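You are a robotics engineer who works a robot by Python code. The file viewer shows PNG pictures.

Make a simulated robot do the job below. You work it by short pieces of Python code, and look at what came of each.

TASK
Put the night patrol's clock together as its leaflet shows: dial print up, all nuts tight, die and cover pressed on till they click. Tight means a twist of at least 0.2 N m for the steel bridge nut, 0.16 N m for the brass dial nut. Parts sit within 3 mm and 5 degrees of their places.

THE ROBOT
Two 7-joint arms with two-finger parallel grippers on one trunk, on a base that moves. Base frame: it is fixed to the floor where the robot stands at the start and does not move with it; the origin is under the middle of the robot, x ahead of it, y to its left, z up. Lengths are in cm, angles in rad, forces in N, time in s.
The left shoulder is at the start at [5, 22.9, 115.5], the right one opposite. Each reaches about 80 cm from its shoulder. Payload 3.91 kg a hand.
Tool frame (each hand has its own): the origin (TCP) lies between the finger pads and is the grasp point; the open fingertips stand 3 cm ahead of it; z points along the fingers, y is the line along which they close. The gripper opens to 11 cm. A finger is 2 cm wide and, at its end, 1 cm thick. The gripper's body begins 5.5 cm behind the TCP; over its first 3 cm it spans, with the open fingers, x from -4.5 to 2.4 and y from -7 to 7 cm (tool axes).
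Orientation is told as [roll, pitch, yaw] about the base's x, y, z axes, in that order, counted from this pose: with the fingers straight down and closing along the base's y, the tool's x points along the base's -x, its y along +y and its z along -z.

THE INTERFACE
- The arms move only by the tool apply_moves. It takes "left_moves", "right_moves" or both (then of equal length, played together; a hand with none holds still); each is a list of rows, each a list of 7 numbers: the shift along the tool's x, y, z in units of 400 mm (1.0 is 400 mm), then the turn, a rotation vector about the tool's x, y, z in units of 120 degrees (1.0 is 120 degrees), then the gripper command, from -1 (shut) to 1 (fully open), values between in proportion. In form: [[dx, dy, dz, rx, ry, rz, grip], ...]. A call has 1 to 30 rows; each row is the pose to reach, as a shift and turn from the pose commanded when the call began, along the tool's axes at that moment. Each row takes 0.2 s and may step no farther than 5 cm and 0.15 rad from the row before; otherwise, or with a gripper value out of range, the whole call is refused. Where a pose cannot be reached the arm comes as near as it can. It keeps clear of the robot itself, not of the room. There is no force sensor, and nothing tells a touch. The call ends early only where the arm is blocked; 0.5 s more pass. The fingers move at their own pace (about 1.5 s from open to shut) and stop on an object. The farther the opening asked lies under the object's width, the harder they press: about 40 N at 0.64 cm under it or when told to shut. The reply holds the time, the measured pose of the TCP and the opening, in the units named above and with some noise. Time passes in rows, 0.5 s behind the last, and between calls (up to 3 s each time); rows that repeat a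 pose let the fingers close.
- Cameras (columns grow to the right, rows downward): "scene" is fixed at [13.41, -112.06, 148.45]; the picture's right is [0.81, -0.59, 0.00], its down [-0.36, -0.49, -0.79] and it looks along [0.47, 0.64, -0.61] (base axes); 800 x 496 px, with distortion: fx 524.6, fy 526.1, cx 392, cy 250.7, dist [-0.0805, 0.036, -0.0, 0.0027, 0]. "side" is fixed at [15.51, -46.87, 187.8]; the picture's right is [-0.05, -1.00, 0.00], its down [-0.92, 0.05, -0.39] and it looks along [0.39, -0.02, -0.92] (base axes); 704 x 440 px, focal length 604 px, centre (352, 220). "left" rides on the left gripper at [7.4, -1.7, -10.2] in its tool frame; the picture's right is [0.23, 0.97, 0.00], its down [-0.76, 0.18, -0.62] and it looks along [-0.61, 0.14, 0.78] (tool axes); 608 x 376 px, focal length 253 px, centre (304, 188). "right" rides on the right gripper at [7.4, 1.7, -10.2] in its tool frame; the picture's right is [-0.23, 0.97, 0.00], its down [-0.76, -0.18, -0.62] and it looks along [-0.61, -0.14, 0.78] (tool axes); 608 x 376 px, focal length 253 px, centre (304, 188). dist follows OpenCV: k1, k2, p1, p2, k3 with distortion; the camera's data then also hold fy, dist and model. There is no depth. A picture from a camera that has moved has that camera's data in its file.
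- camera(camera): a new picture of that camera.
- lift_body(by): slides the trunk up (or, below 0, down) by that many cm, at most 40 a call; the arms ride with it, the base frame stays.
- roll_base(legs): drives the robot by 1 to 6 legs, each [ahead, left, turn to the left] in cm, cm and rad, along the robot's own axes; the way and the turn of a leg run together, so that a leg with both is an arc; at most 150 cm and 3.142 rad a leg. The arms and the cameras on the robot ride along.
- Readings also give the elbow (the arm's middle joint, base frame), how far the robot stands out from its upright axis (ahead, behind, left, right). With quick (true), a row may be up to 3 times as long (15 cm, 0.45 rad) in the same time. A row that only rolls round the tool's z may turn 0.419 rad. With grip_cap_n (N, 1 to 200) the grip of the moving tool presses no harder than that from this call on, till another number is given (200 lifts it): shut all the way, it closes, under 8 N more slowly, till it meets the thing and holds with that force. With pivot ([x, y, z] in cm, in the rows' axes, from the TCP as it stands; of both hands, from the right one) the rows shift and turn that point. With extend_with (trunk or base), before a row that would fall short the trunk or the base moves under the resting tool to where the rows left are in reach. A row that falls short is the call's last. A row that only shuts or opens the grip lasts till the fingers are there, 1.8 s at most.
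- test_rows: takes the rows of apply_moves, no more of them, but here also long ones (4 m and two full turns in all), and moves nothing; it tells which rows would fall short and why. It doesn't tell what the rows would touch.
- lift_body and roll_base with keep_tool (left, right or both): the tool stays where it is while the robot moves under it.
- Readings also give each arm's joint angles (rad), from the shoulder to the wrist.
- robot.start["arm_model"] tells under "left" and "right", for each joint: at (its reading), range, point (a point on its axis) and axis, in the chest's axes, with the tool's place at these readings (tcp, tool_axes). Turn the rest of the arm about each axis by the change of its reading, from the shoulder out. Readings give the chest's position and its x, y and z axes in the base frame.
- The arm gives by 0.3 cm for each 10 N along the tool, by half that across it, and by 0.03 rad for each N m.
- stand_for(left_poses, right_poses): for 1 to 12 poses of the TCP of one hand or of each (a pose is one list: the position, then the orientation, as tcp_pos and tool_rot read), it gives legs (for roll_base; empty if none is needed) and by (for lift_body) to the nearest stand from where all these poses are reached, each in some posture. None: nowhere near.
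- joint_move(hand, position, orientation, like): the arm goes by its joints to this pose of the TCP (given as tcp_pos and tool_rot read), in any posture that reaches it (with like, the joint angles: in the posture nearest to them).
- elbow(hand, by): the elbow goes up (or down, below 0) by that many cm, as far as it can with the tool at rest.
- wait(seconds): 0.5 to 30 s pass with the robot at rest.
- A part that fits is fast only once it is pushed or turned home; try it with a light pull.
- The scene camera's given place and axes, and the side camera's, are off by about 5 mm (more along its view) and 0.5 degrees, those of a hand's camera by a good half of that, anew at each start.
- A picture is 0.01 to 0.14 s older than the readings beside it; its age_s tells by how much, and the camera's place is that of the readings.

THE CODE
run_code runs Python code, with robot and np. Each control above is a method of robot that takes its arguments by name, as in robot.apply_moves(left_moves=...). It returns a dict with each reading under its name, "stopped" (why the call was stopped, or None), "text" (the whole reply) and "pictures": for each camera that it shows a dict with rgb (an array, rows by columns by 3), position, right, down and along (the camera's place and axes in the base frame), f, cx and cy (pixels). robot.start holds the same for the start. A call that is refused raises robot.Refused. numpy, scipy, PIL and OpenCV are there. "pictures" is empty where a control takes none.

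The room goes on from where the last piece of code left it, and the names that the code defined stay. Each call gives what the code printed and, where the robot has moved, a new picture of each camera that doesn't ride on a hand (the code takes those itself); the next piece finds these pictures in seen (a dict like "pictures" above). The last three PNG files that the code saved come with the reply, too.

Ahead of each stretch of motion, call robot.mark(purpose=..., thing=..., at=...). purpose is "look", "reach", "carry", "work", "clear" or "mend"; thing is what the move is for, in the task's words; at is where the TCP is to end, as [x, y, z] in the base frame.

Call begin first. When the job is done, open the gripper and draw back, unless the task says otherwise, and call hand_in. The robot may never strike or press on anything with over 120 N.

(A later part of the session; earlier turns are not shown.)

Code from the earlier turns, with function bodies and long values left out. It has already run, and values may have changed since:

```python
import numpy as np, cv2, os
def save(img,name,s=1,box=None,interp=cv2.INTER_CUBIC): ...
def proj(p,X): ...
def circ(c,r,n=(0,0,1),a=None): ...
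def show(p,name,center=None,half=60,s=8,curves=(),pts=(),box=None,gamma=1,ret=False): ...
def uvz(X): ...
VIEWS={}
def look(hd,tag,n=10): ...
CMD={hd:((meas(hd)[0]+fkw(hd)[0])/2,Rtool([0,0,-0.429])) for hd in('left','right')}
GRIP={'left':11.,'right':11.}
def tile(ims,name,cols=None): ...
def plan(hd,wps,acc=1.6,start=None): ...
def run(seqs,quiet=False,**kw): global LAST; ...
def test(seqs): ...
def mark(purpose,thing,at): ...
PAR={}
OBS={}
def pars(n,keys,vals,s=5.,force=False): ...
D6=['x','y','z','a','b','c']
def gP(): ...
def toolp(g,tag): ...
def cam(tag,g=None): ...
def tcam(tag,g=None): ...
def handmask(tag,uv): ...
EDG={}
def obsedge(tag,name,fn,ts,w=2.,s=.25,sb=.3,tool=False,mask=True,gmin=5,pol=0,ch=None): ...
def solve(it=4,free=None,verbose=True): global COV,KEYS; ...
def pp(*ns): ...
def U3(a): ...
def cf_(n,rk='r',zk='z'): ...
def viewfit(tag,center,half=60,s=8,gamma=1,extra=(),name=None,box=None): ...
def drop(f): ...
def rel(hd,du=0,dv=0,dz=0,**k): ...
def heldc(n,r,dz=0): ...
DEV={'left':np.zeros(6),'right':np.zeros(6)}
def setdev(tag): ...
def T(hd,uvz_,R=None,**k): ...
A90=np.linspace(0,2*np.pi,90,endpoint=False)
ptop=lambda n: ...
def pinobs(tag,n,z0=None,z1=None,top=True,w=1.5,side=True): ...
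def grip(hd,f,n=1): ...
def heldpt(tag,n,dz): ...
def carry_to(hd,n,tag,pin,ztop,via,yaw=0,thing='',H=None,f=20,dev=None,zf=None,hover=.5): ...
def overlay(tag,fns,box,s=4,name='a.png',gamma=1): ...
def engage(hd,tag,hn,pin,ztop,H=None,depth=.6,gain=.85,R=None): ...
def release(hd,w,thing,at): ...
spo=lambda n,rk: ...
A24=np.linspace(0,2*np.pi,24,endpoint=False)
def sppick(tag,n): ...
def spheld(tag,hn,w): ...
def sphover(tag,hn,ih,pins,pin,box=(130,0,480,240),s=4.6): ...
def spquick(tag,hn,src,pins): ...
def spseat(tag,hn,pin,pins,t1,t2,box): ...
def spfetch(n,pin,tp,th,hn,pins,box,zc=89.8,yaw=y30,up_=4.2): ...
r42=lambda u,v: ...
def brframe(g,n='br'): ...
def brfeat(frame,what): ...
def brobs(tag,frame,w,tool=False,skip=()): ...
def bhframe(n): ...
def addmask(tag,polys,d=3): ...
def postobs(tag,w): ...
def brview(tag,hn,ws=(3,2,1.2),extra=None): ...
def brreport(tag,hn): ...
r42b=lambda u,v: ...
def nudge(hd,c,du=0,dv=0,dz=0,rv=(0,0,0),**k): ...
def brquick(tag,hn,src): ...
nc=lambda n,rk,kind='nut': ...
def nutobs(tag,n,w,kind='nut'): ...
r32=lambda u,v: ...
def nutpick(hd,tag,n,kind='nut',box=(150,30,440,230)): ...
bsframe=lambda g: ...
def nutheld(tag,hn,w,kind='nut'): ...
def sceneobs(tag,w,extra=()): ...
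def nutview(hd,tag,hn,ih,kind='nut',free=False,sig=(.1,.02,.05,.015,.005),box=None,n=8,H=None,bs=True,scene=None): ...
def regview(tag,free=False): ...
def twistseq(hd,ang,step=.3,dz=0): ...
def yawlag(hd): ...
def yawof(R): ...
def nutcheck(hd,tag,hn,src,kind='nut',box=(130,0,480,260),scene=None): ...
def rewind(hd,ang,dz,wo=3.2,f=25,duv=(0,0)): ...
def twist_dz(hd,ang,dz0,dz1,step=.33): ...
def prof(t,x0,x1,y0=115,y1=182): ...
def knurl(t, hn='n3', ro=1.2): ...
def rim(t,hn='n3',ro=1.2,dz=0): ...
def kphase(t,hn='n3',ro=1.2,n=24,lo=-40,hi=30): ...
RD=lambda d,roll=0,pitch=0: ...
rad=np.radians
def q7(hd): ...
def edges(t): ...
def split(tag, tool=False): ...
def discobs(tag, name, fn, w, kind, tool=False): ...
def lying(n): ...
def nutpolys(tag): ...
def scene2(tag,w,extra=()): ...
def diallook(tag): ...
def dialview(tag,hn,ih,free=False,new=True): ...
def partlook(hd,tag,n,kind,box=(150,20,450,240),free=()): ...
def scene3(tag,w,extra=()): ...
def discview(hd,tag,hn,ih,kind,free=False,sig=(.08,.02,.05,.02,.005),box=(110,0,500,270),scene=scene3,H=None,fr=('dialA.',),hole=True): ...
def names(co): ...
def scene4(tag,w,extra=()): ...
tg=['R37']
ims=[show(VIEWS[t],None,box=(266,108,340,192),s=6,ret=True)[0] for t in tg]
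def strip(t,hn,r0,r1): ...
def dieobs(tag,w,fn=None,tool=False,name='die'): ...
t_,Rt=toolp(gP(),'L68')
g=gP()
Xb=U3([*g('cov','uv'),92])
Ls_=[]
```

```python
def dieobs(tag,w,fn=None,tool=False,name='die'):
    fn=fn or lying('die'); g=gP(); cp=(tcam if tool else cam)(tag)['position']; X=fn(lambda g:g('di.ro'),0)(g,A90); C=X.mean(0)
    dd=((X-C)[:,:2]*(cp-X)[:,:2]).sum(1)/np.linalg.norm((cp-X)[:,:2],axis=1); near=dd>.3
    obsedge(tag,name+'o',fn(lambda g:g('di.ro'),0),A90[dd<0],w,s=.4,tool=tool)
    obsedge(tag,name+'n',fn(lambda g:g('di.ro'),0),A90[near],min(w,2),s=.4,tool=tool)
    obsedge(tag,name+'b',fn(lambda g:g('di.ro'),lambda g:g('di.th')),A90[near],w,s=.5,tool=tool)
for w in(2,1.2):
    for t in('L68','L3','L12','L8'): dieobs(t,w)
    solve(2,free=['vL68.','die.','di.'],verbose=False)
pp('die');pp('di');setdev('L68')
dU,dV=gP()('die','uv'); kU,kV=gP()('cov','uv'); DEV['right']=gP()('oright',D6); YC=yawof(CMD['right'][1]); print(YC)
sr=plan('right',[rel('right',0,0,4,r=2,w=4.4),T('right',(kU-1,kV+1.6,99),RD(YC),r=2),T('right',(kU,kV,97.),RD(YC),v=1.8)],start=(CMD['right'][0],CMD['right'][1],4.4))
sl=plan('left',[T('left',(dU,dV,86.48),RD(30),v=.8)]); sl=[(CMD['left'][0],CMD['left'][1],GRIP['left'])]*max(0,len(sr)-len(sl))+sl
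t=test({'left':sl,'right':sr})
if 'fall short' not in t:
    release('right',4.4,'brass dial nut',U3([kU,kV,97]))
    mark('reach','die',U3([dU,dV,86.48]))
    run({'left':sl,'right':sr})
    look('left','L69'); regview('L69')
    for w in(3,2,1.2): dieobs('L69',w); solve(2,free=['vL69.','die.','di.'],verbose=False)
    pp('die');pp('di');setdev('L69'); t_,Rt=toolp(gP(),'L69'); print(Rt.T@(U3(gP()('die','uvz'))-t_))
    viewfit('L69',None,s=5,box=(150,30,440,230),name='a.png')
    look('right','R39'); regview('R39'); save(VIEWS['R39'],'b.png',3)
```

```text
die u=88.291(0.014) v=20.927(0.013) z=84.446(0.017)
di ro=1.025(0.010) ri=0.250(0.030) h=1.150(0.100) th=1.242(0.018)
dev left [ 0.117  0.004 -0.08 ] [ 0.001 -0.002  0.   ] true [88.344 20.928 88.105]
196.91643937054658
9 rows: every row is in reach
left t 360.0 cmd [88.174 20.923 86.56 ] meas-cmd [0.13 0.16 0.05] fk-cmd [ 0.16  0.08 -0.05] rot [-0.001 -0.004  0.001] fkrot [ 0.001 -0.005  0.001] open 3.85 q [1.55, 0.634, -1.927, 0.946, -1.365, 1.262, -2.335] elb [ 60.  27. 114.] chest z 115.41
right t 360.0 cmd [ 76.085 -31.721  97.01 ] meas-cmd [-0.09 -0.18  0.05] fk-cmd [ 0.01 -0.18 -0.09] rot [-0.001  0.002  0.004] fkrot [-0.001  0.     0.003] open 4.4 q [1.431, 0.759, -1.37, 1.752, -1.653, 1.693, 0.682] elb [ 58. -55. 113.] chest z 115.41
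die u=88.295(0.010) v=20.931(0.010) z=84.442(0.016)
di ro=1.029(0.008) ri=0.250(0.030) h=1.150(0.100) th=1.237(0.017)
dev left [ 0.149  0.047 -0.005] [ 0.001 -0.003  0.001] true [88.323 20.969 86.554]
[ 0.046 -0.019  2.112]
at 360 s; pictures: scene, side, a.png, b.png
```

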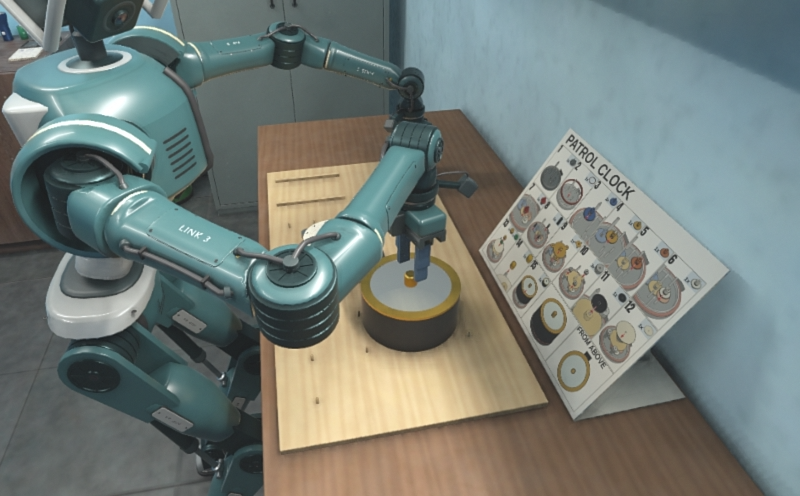

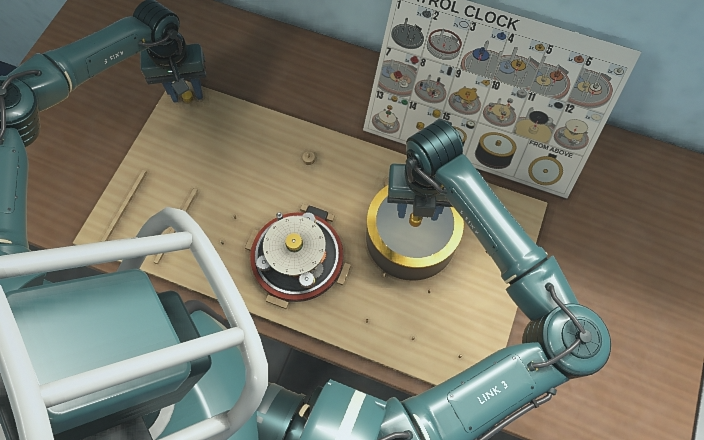

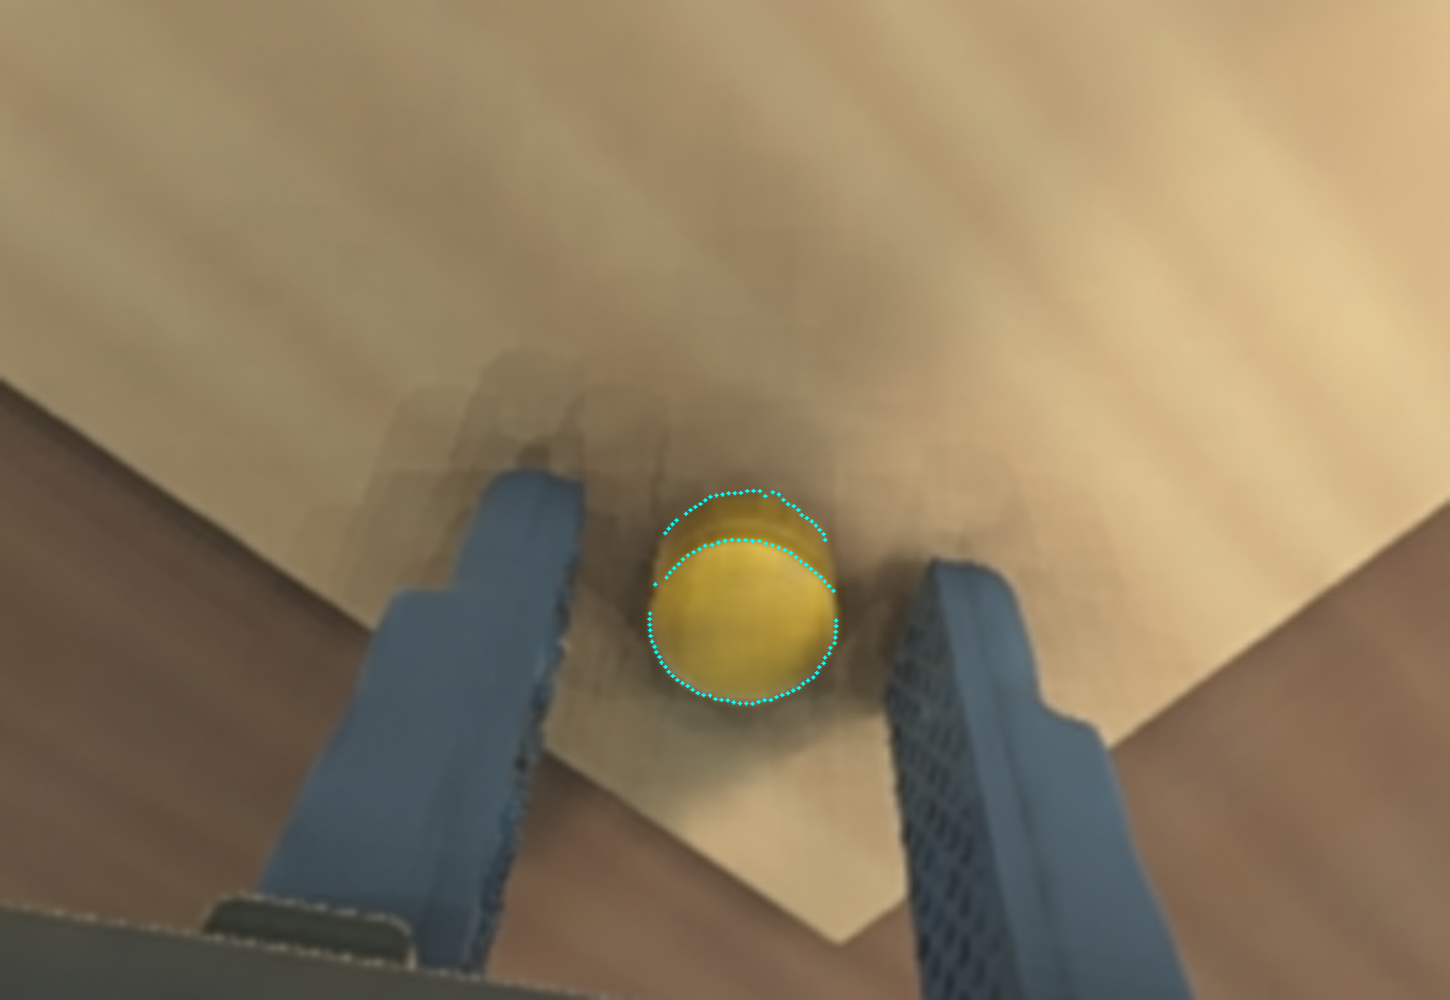

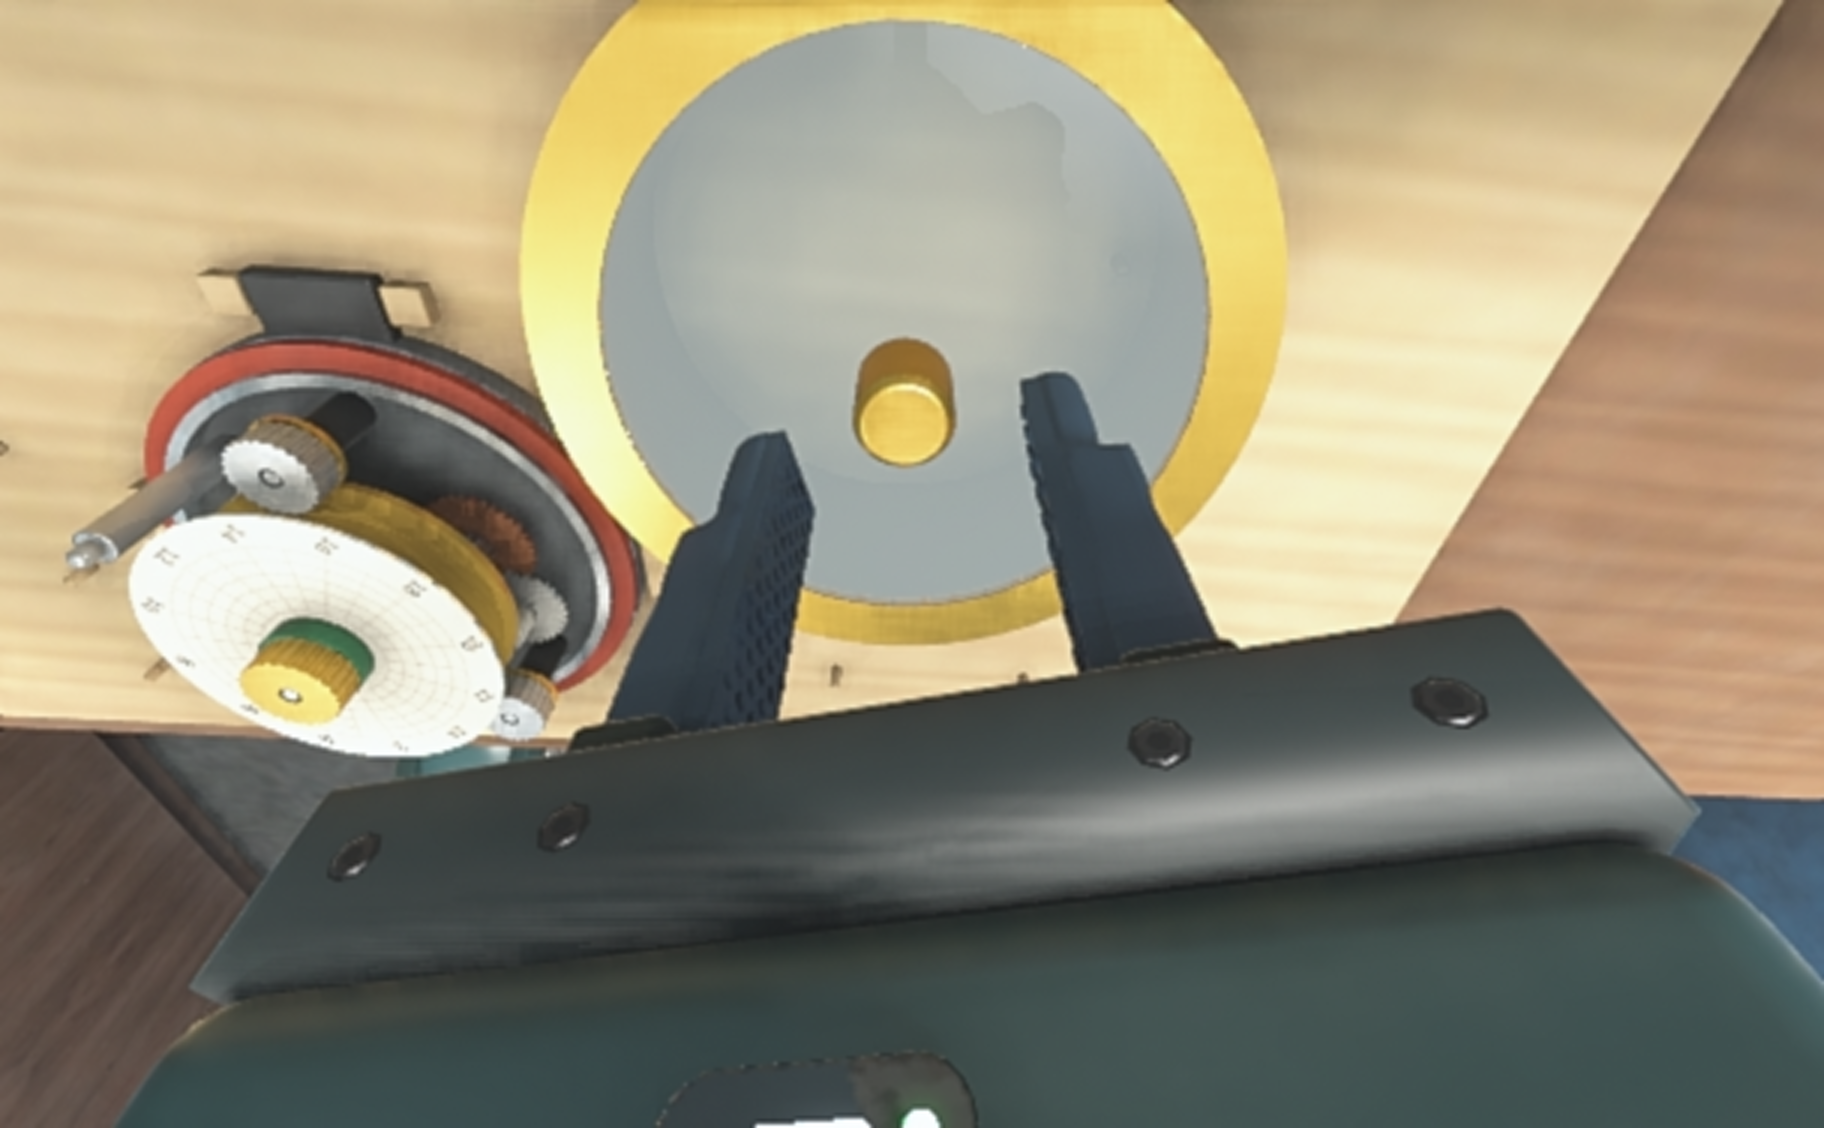

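```python
HD=PAR['di.th']; PAR['di.h']=HD
print(gP()('post','uv'),uvz(ptop('post')(gP())),PAR['post.zs'],PAR['post.rs'])
ih=carry_to('left','die','L69','post',90.54,[(88,20.4,88.5,rad(31),dict(r=3)),(70.2,-7,93,rad(48),dict(r=2.2))],yaw=rad(49),thing='die',H=HD,f=25,zf=89.9,dev=gP()('oleft',D6)+np.r_[U3([.05,-.03,0]),0,0,0])
pars('bnA','uvz',[*gP()('arbor','uv'),91.68],[.03,.03,.08],True)
def scene5(tag,w,extra=()):
    old=addmask(tag,list(extra),2); g=gP()
    obsedge(tag,'bnAo',nc('bnA','ro','bn'),A90,w,s=.5); pinobs(tag,'arbor',top=True,w=w,side=False)
    pinobs(tag,'post',85.5,89.3,False,w)
    addmask(tag,[proj(cam(tag),np.r_[circ(U3([*g('arbor','uv'),89.75]),1.55),circ(U3([*g('arbor','uv'),91.7]),1.45)])],2)
    discobs(tag,'dialA',lying('dialA'),w,'dl'); OBS.pop((tag,'dialAi'),None); EDG.pop((tag,'dialAi'),None)
    addmask(tag,[proj(cam(tag),circ(U3(g('dialA','uvz')),5.45))],2)
    for n in('stB','stL','stF'): pinobs(tag,n,top=True,w=w,side=False)
    addmask(tag,nutpolys(tag)+[proj(cam(tag),brfeat(bsframe,'plate')(g,A90)),proj(cam(tag),np.r_[circ(U3([*g('post','uv'),84.2]),.6),circ(U3([*g('post','uv'),90.5]),.6)])],2)
    obsedge(tag,'wallri',cf_('clk','ri','zw'),A90,w);obsedge(tag,'wallro',cf_('clk','ro','zw'),A90,w)
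    VIEWS[tag]['mask']=old
drop(lambda k:k[1].startswith('dialA') if isinstance(k[1],str) else False)
def dieview(tag,hn,ih,free=False,fr=('dialA.','bnA.'),sig=(.06,.02,.05,.015,.005)):
    look('left',tag,8);regview(tag,free);pars(hn,'xyzab',ih,list(sig),True)
    for w in(3,2,1.2):
        dieobs(tag,w,lambda r,dz:heldc(hn,r,dz),True,'held'); r_=PAR['di.ro']
        scene5(tag,w,[proj(tcam(tag),np.r_[heldc(hn,r_)(gP(),A24),heldc(hn,r_,HD)(gP(),A24)])])
        solve(2,free=['v'+tag+'.',hn+'.',*fr],verbose=False)
    pp(hn);[pp(f[:-1]) for f in fr];setdev(tag);X=heldpt(tag,hn,HD)[1];print('bottom',X,'post',gP()('post','uv'))
    overlay(tag,(heldc(hn,r_),heldc(hn,.25,HD)),(110,0,500,270),4); return X
X=dieview('L70','hi',ih)
look('right','R40'); show(VIEWS['R40'],'b.png',box=(0,110,110,220),s=10)
```

```text
[68.866 -8.97 ] [68.866 -8.97  90.515] 89.87151861940032 0.5453579294448552
inhand [0.046 0.    2.112 0.001 0.   ]
left t 361.1 cmd [88.174 20.923 86.56 ] meas-cmd [0.14 0.15 0.06] fk-cmd [ 0.16  0.08 -0.05] rot [-0.001 -0.005  0.001] fkrot [ 0.001 -0.005  0.001] open 1.98 q [1.55, 0.634, -1.927, 0.946, -1.365, 1.262, -2.335] elb [ 60.  27. 114.] chest z 115.41
left t 364.2 cmd [68.796 -8.915 94.374] meas-cmd [ 0.05 -0.15  0.1 ] fk-cmd [ 0.11 -0.14 -0.01] rot [ 0.    -0.001  0.001] fkrot [-0.    -0.001  0.001] open 1.98 q [1.82, 0.351, -1.916, 1.855, -1.412, 1.262, -0.848] elb [ 63.  19. 122.] chest z 115.46
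hi x=0.044(0.025) y=-0.012(0.011) z=2.132(0.043) a=0.010(0.012) b=-0.001(0.005)
dialA u=64.713(0.011) v=-13.659(0.014) z=89.744(0.041)
bnA u=64.775(0.013) v=-13.700(0.017) z=91.673(0.067)
dev left [ 0.032 -0.165  0.032] [ 0.    -0.001  0.   ] true [68.827 -9.08  94.406]
bottom [68.804 -9.131 91.037] post [68.866 -8.97 ]
at 364 s; pictures: scene, side, a.png, b.png
```

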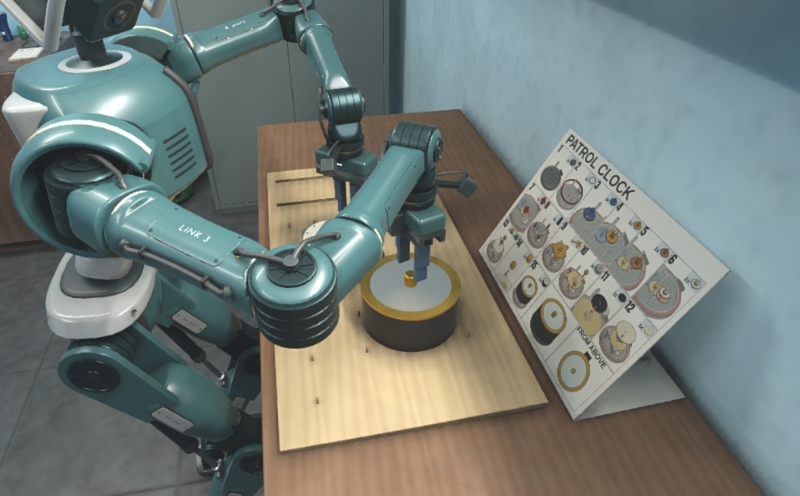

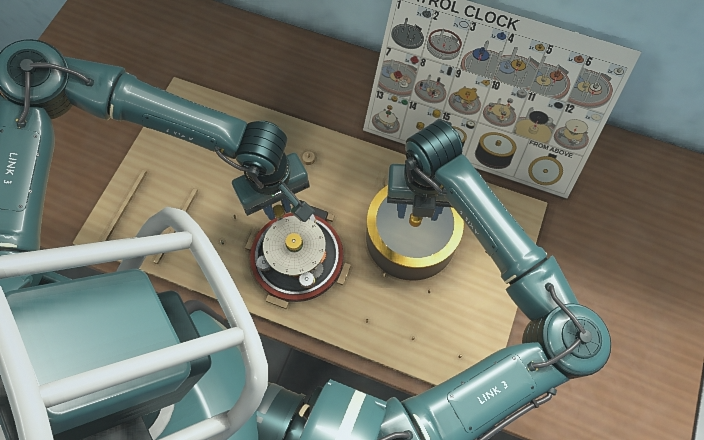

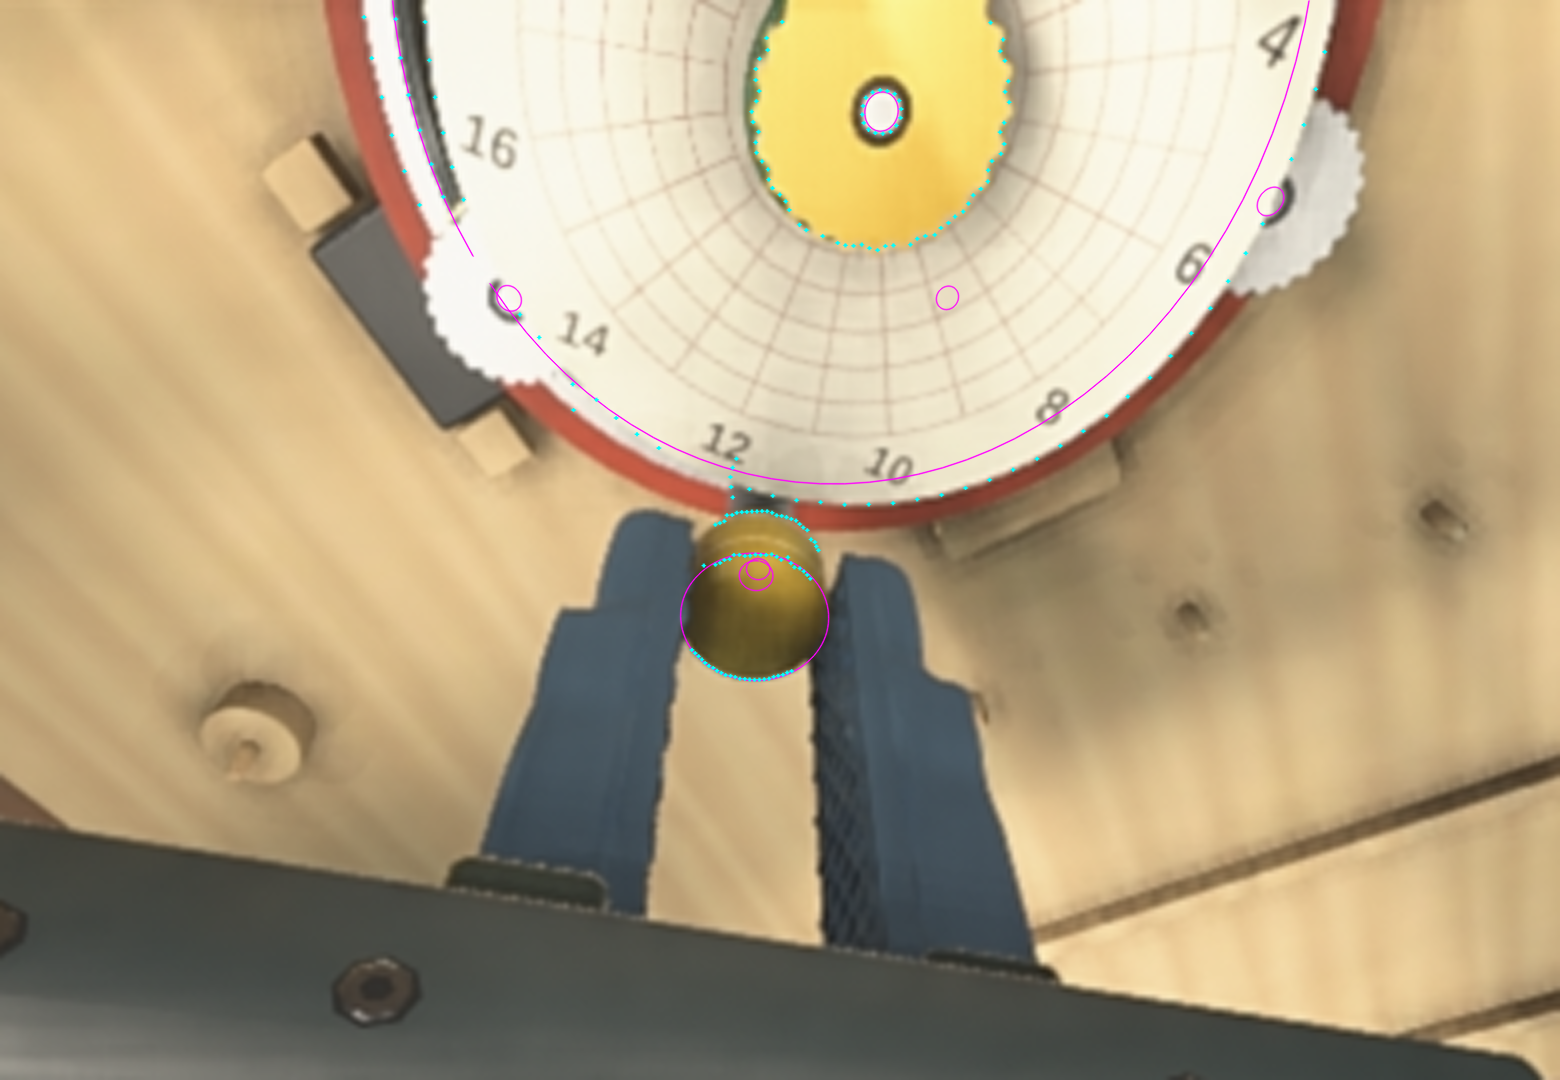

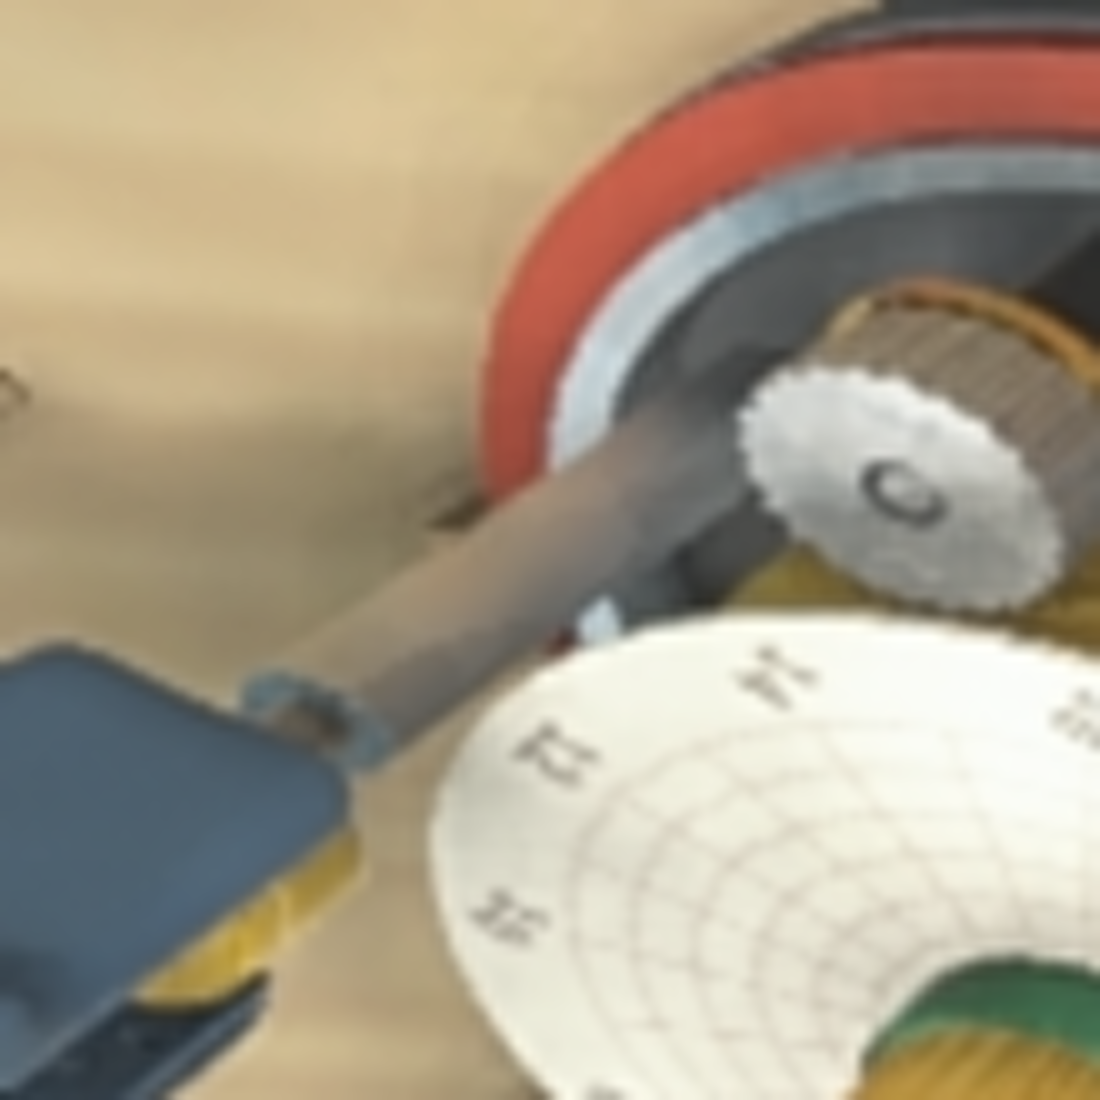

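```python
engage('left','L70','hi','post',90.52,H=HD,depth=.5,gain=.85)
X=dieview('L71','hi2',gP()('hi','xyzab'),free=True,fr=()); drop(lambda k:k[0]=='L71')
look('right','R41'); show(VIEWS['R41'],'b.png',box=(0,110,110,220),s=8)
```

```text
corr [0.053 0.137]
left t 365.1 cmd [68.848 -8.778 93.357] meas-cmd [0.07 0.01 0.17] fk-cmd [ 0.04 -0.07  0.  ] rot [-0.001  0.    -0.001] fkrot [-0.001 -0.001  0.   ] open 1.98 q [1.803, 0.354, -1.93, 1.857, -1.433, 1.246, -0.846] elb [ 63.  19. 122.] chest z 115.45
hi2 x=0.053(0.025) y=-0.012(0.011) z=2.136(0.043) a=0.015(0.012) b=-0.000(0.005)
dev left [ 0.011 -0.115  0.082] [-0.002  0.    -0.   ] true [68.859 -8.893 93.439]
bottom [68.826 -8.962 90.066] post [68.866 -8.97 ]
at 365 s; pictures: scene, side, a.png, b.png
```

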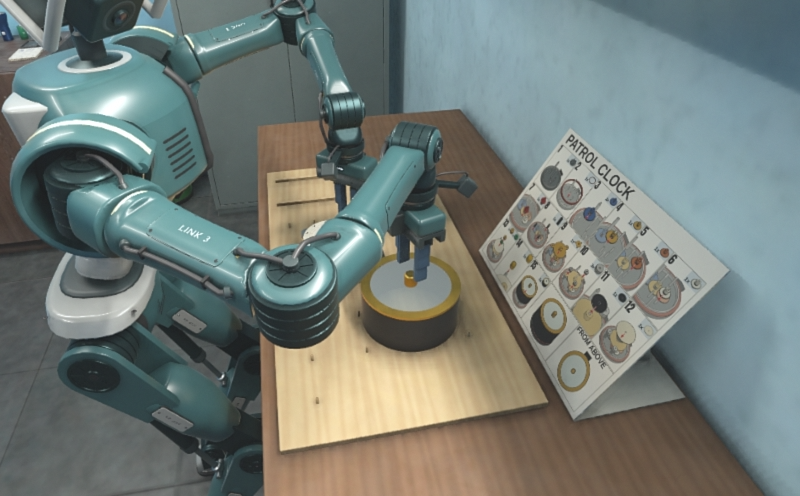

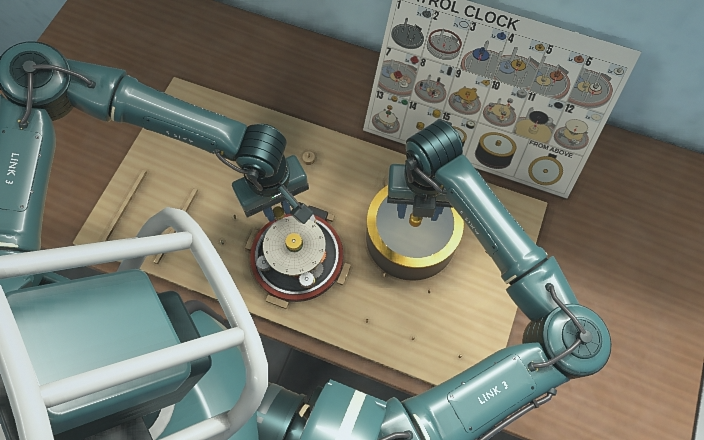

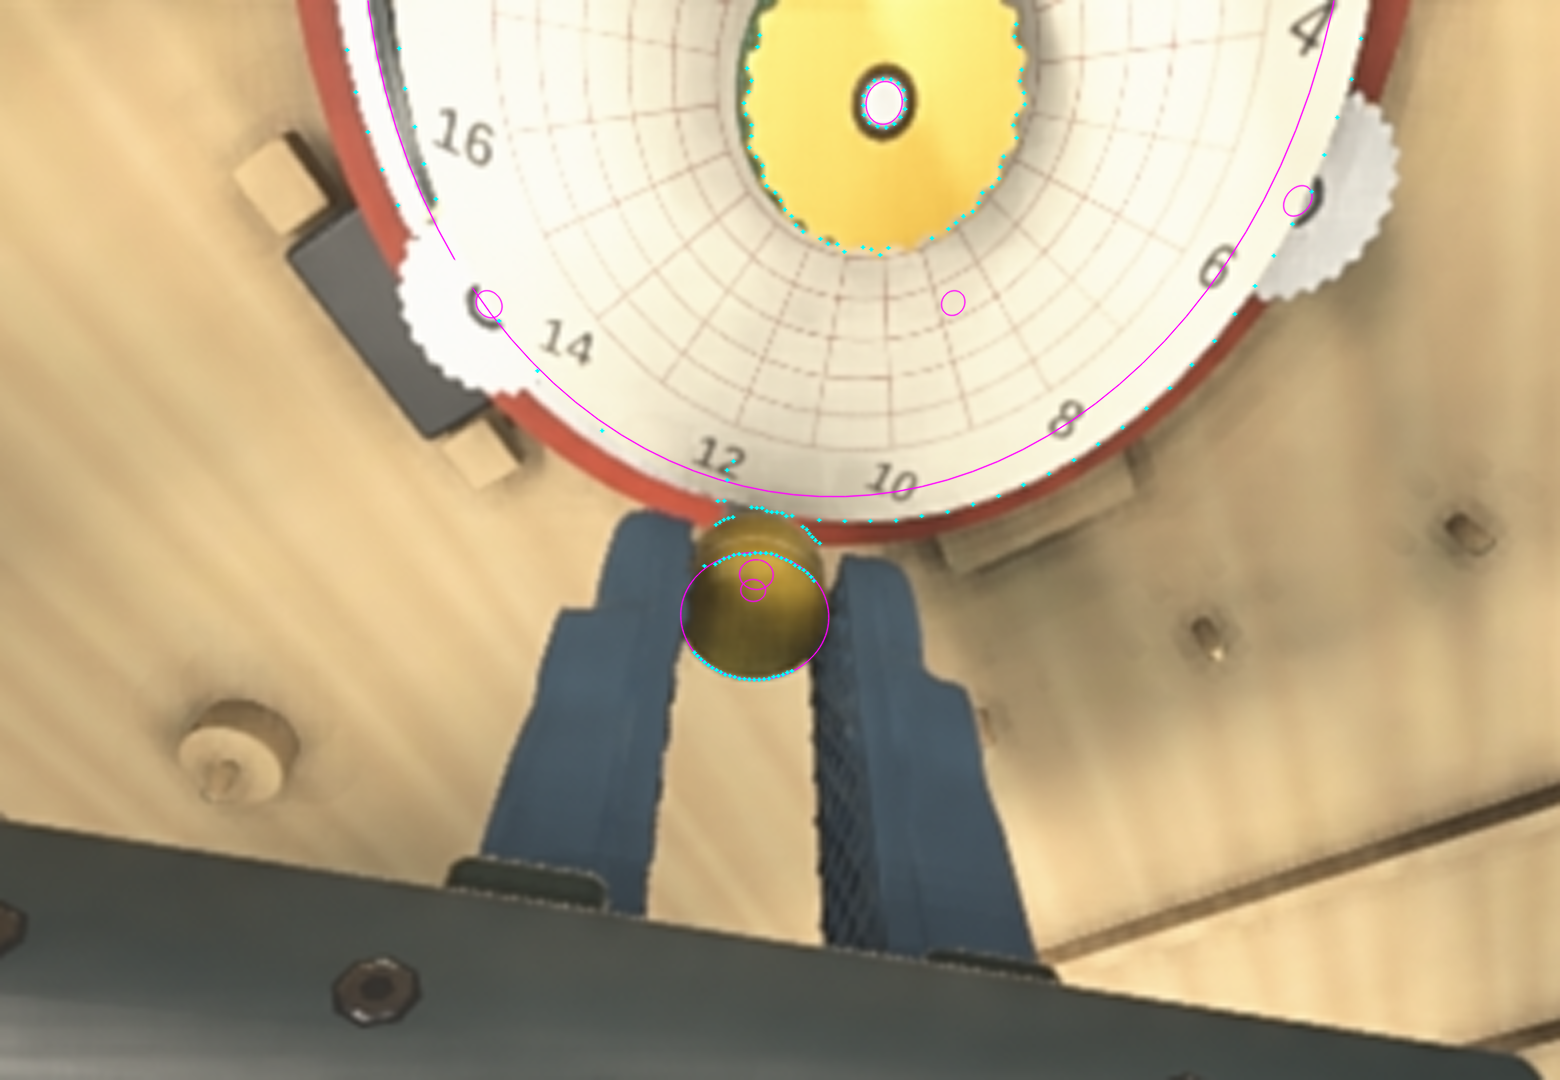

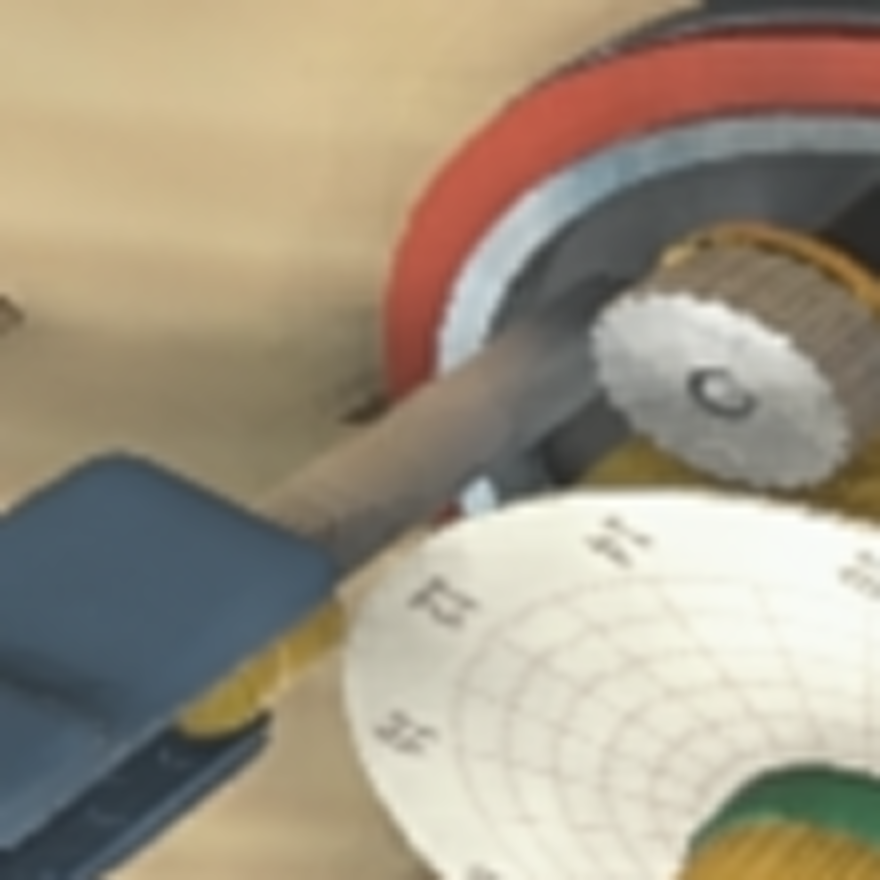

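```python
mark('work','die',U3([68.87,-8.97,93.24]))
z0=CMD['left'][0][2]
run({'left':plan('left',[rel('left',0,0,-.95,v=.25)])},grip_cap_n=40)
X=dieview('L72','hi3',gP()('hi','xyzab'),free=True,fr=(),sig=(.06,.02,.15,.015,.005)); drop(lambda k:k[0]=='L72')
look('right','R42'); tile([show(VIEWS[t],None,box=(0,130,80,220),s=9,ret=True)[0] for t in('R41','R42')],'b.png')
```

```text
left t 366.3 cmd [68.848 -8.778 92.407] meas-cmd [-0.17 -0.17  0.84] fk-cmd [ 0.1  -0.1   0.95] rot [-0.004 -0.001 -0.002] fkrot [-0.003 -0.002 -0.001] open 1.95 q [1.796, 0.351, -1.93, 1.85, -1.438, 1.244, -0.85] elb [ 64.  19. 122.] chest z 115.61
hi3 x=0.026(0.038) y=-0.006(0.012) z=2.162(0.071) a=0.009(0.012) b=-0.000(0.005)
dev left [-0.014 -0.188  0.884] [-0.003 -0.001 -0.002] true [68.834 -8.966 93.291]
bottom [68.825 -9.009 89.892] post [68.866 -8.97 ]
at 367 s; pictures: scene, side, a.png, b.png
```

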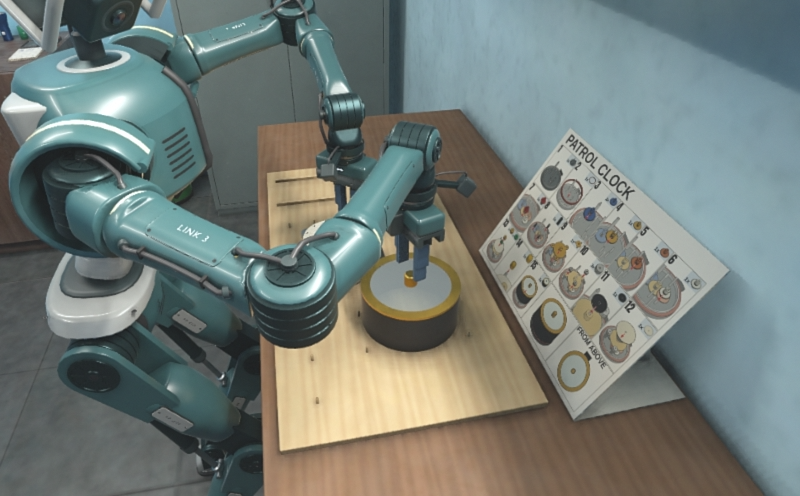

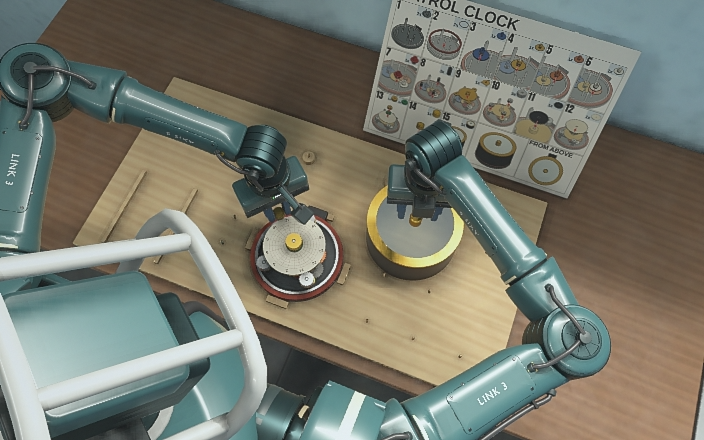

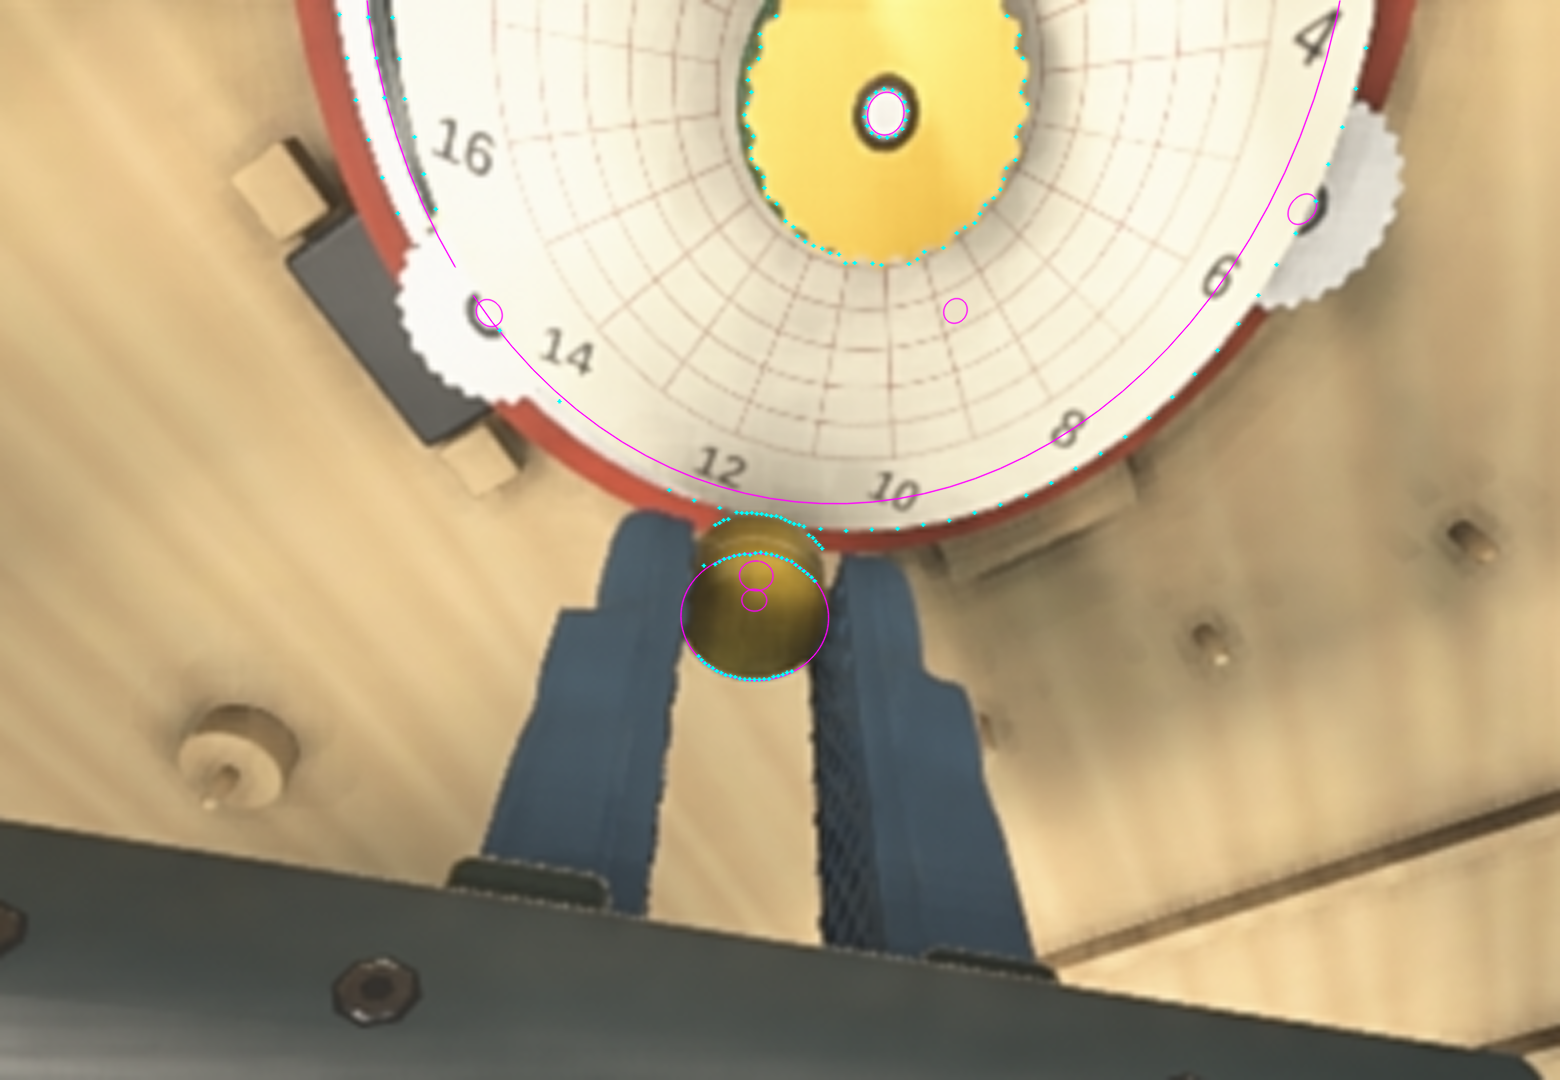

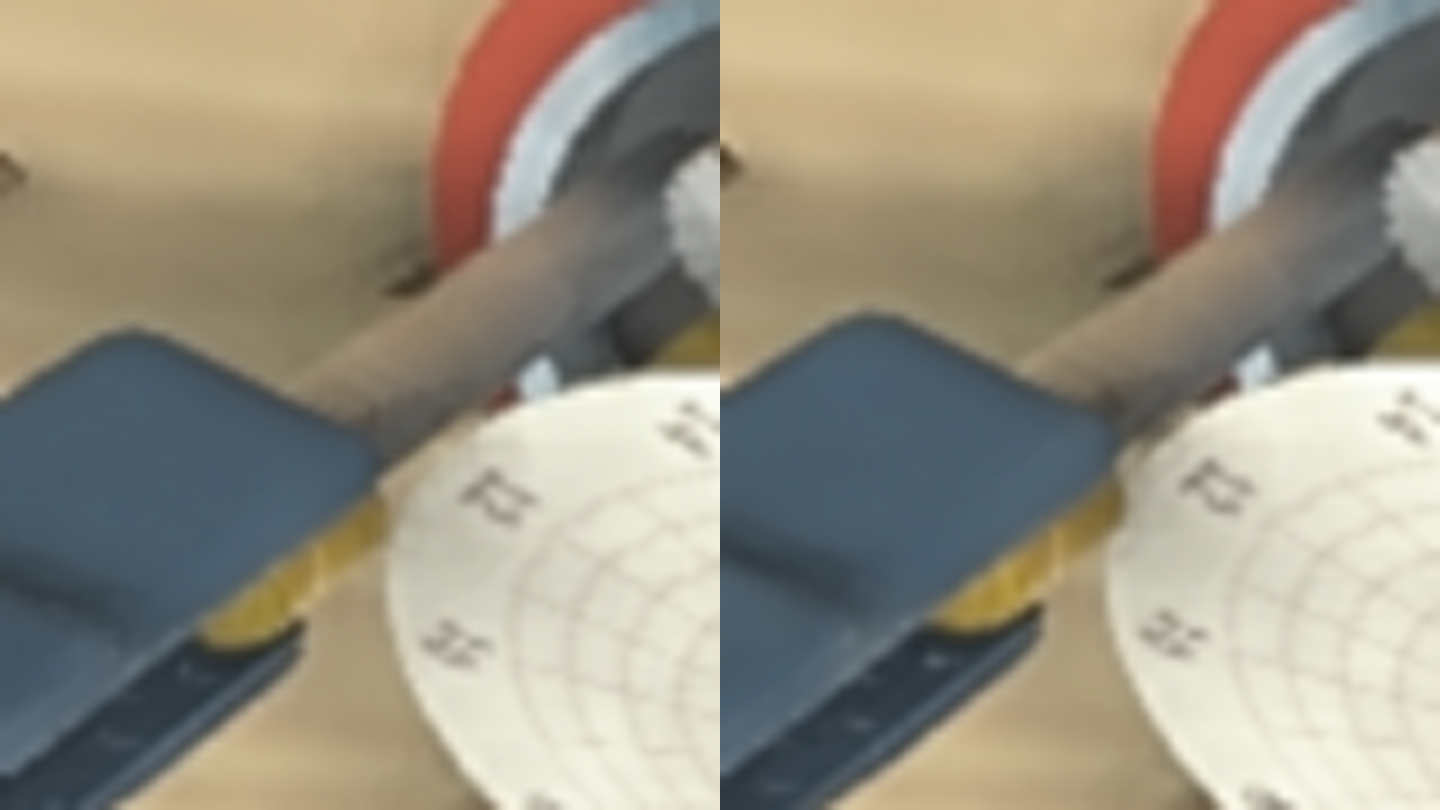

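```python
run({'left':plan('left',[rel('left',0,0,1.08,v=.3)])})
X=dieview('L73','hi4',gP()('hi','xyzab'),free=True,fr=(),sig=(.06,.02,.15,.015,.005)); drop(lambda k:k[0]=='L73')
look('right','R43'); tile([show(VIEWS[t],None,box=(0,100,110,220),s=5,ret=True)[0] for t in('R41','R42','R43')],'b.png')
```

```text
left t 367.6 cmd [68.848 -8.778 93.487] meas-cmd [-0.16 -0.18 -0.24] fk-cmd [ 0.01 -0.07 -0.13] rot [-0.001  0.003 -0.002] fkrot [-0.     0.003 -0.002] open 1.95 q [1.798, 0.354, -1.927, 1.854, -1.433, 1.248, -0.85] elb [ 64.  19. 122.] chest z 115.52
hi4 x=0.023(0.039) y=-0.009(0.011) z=2.159(0.071) a=0.009(0.012) b=-0.001(0.005)
dev left [-0.009 -0.185 -0.2  ] [-0.001  0.003 -0.002] true [68.839 -8.964 93.287]
bottom [68.817 -9.004 89.891] post [68.866 -8.97 ]
at 368 s; pictures: scene, side, a.png, b.png
```

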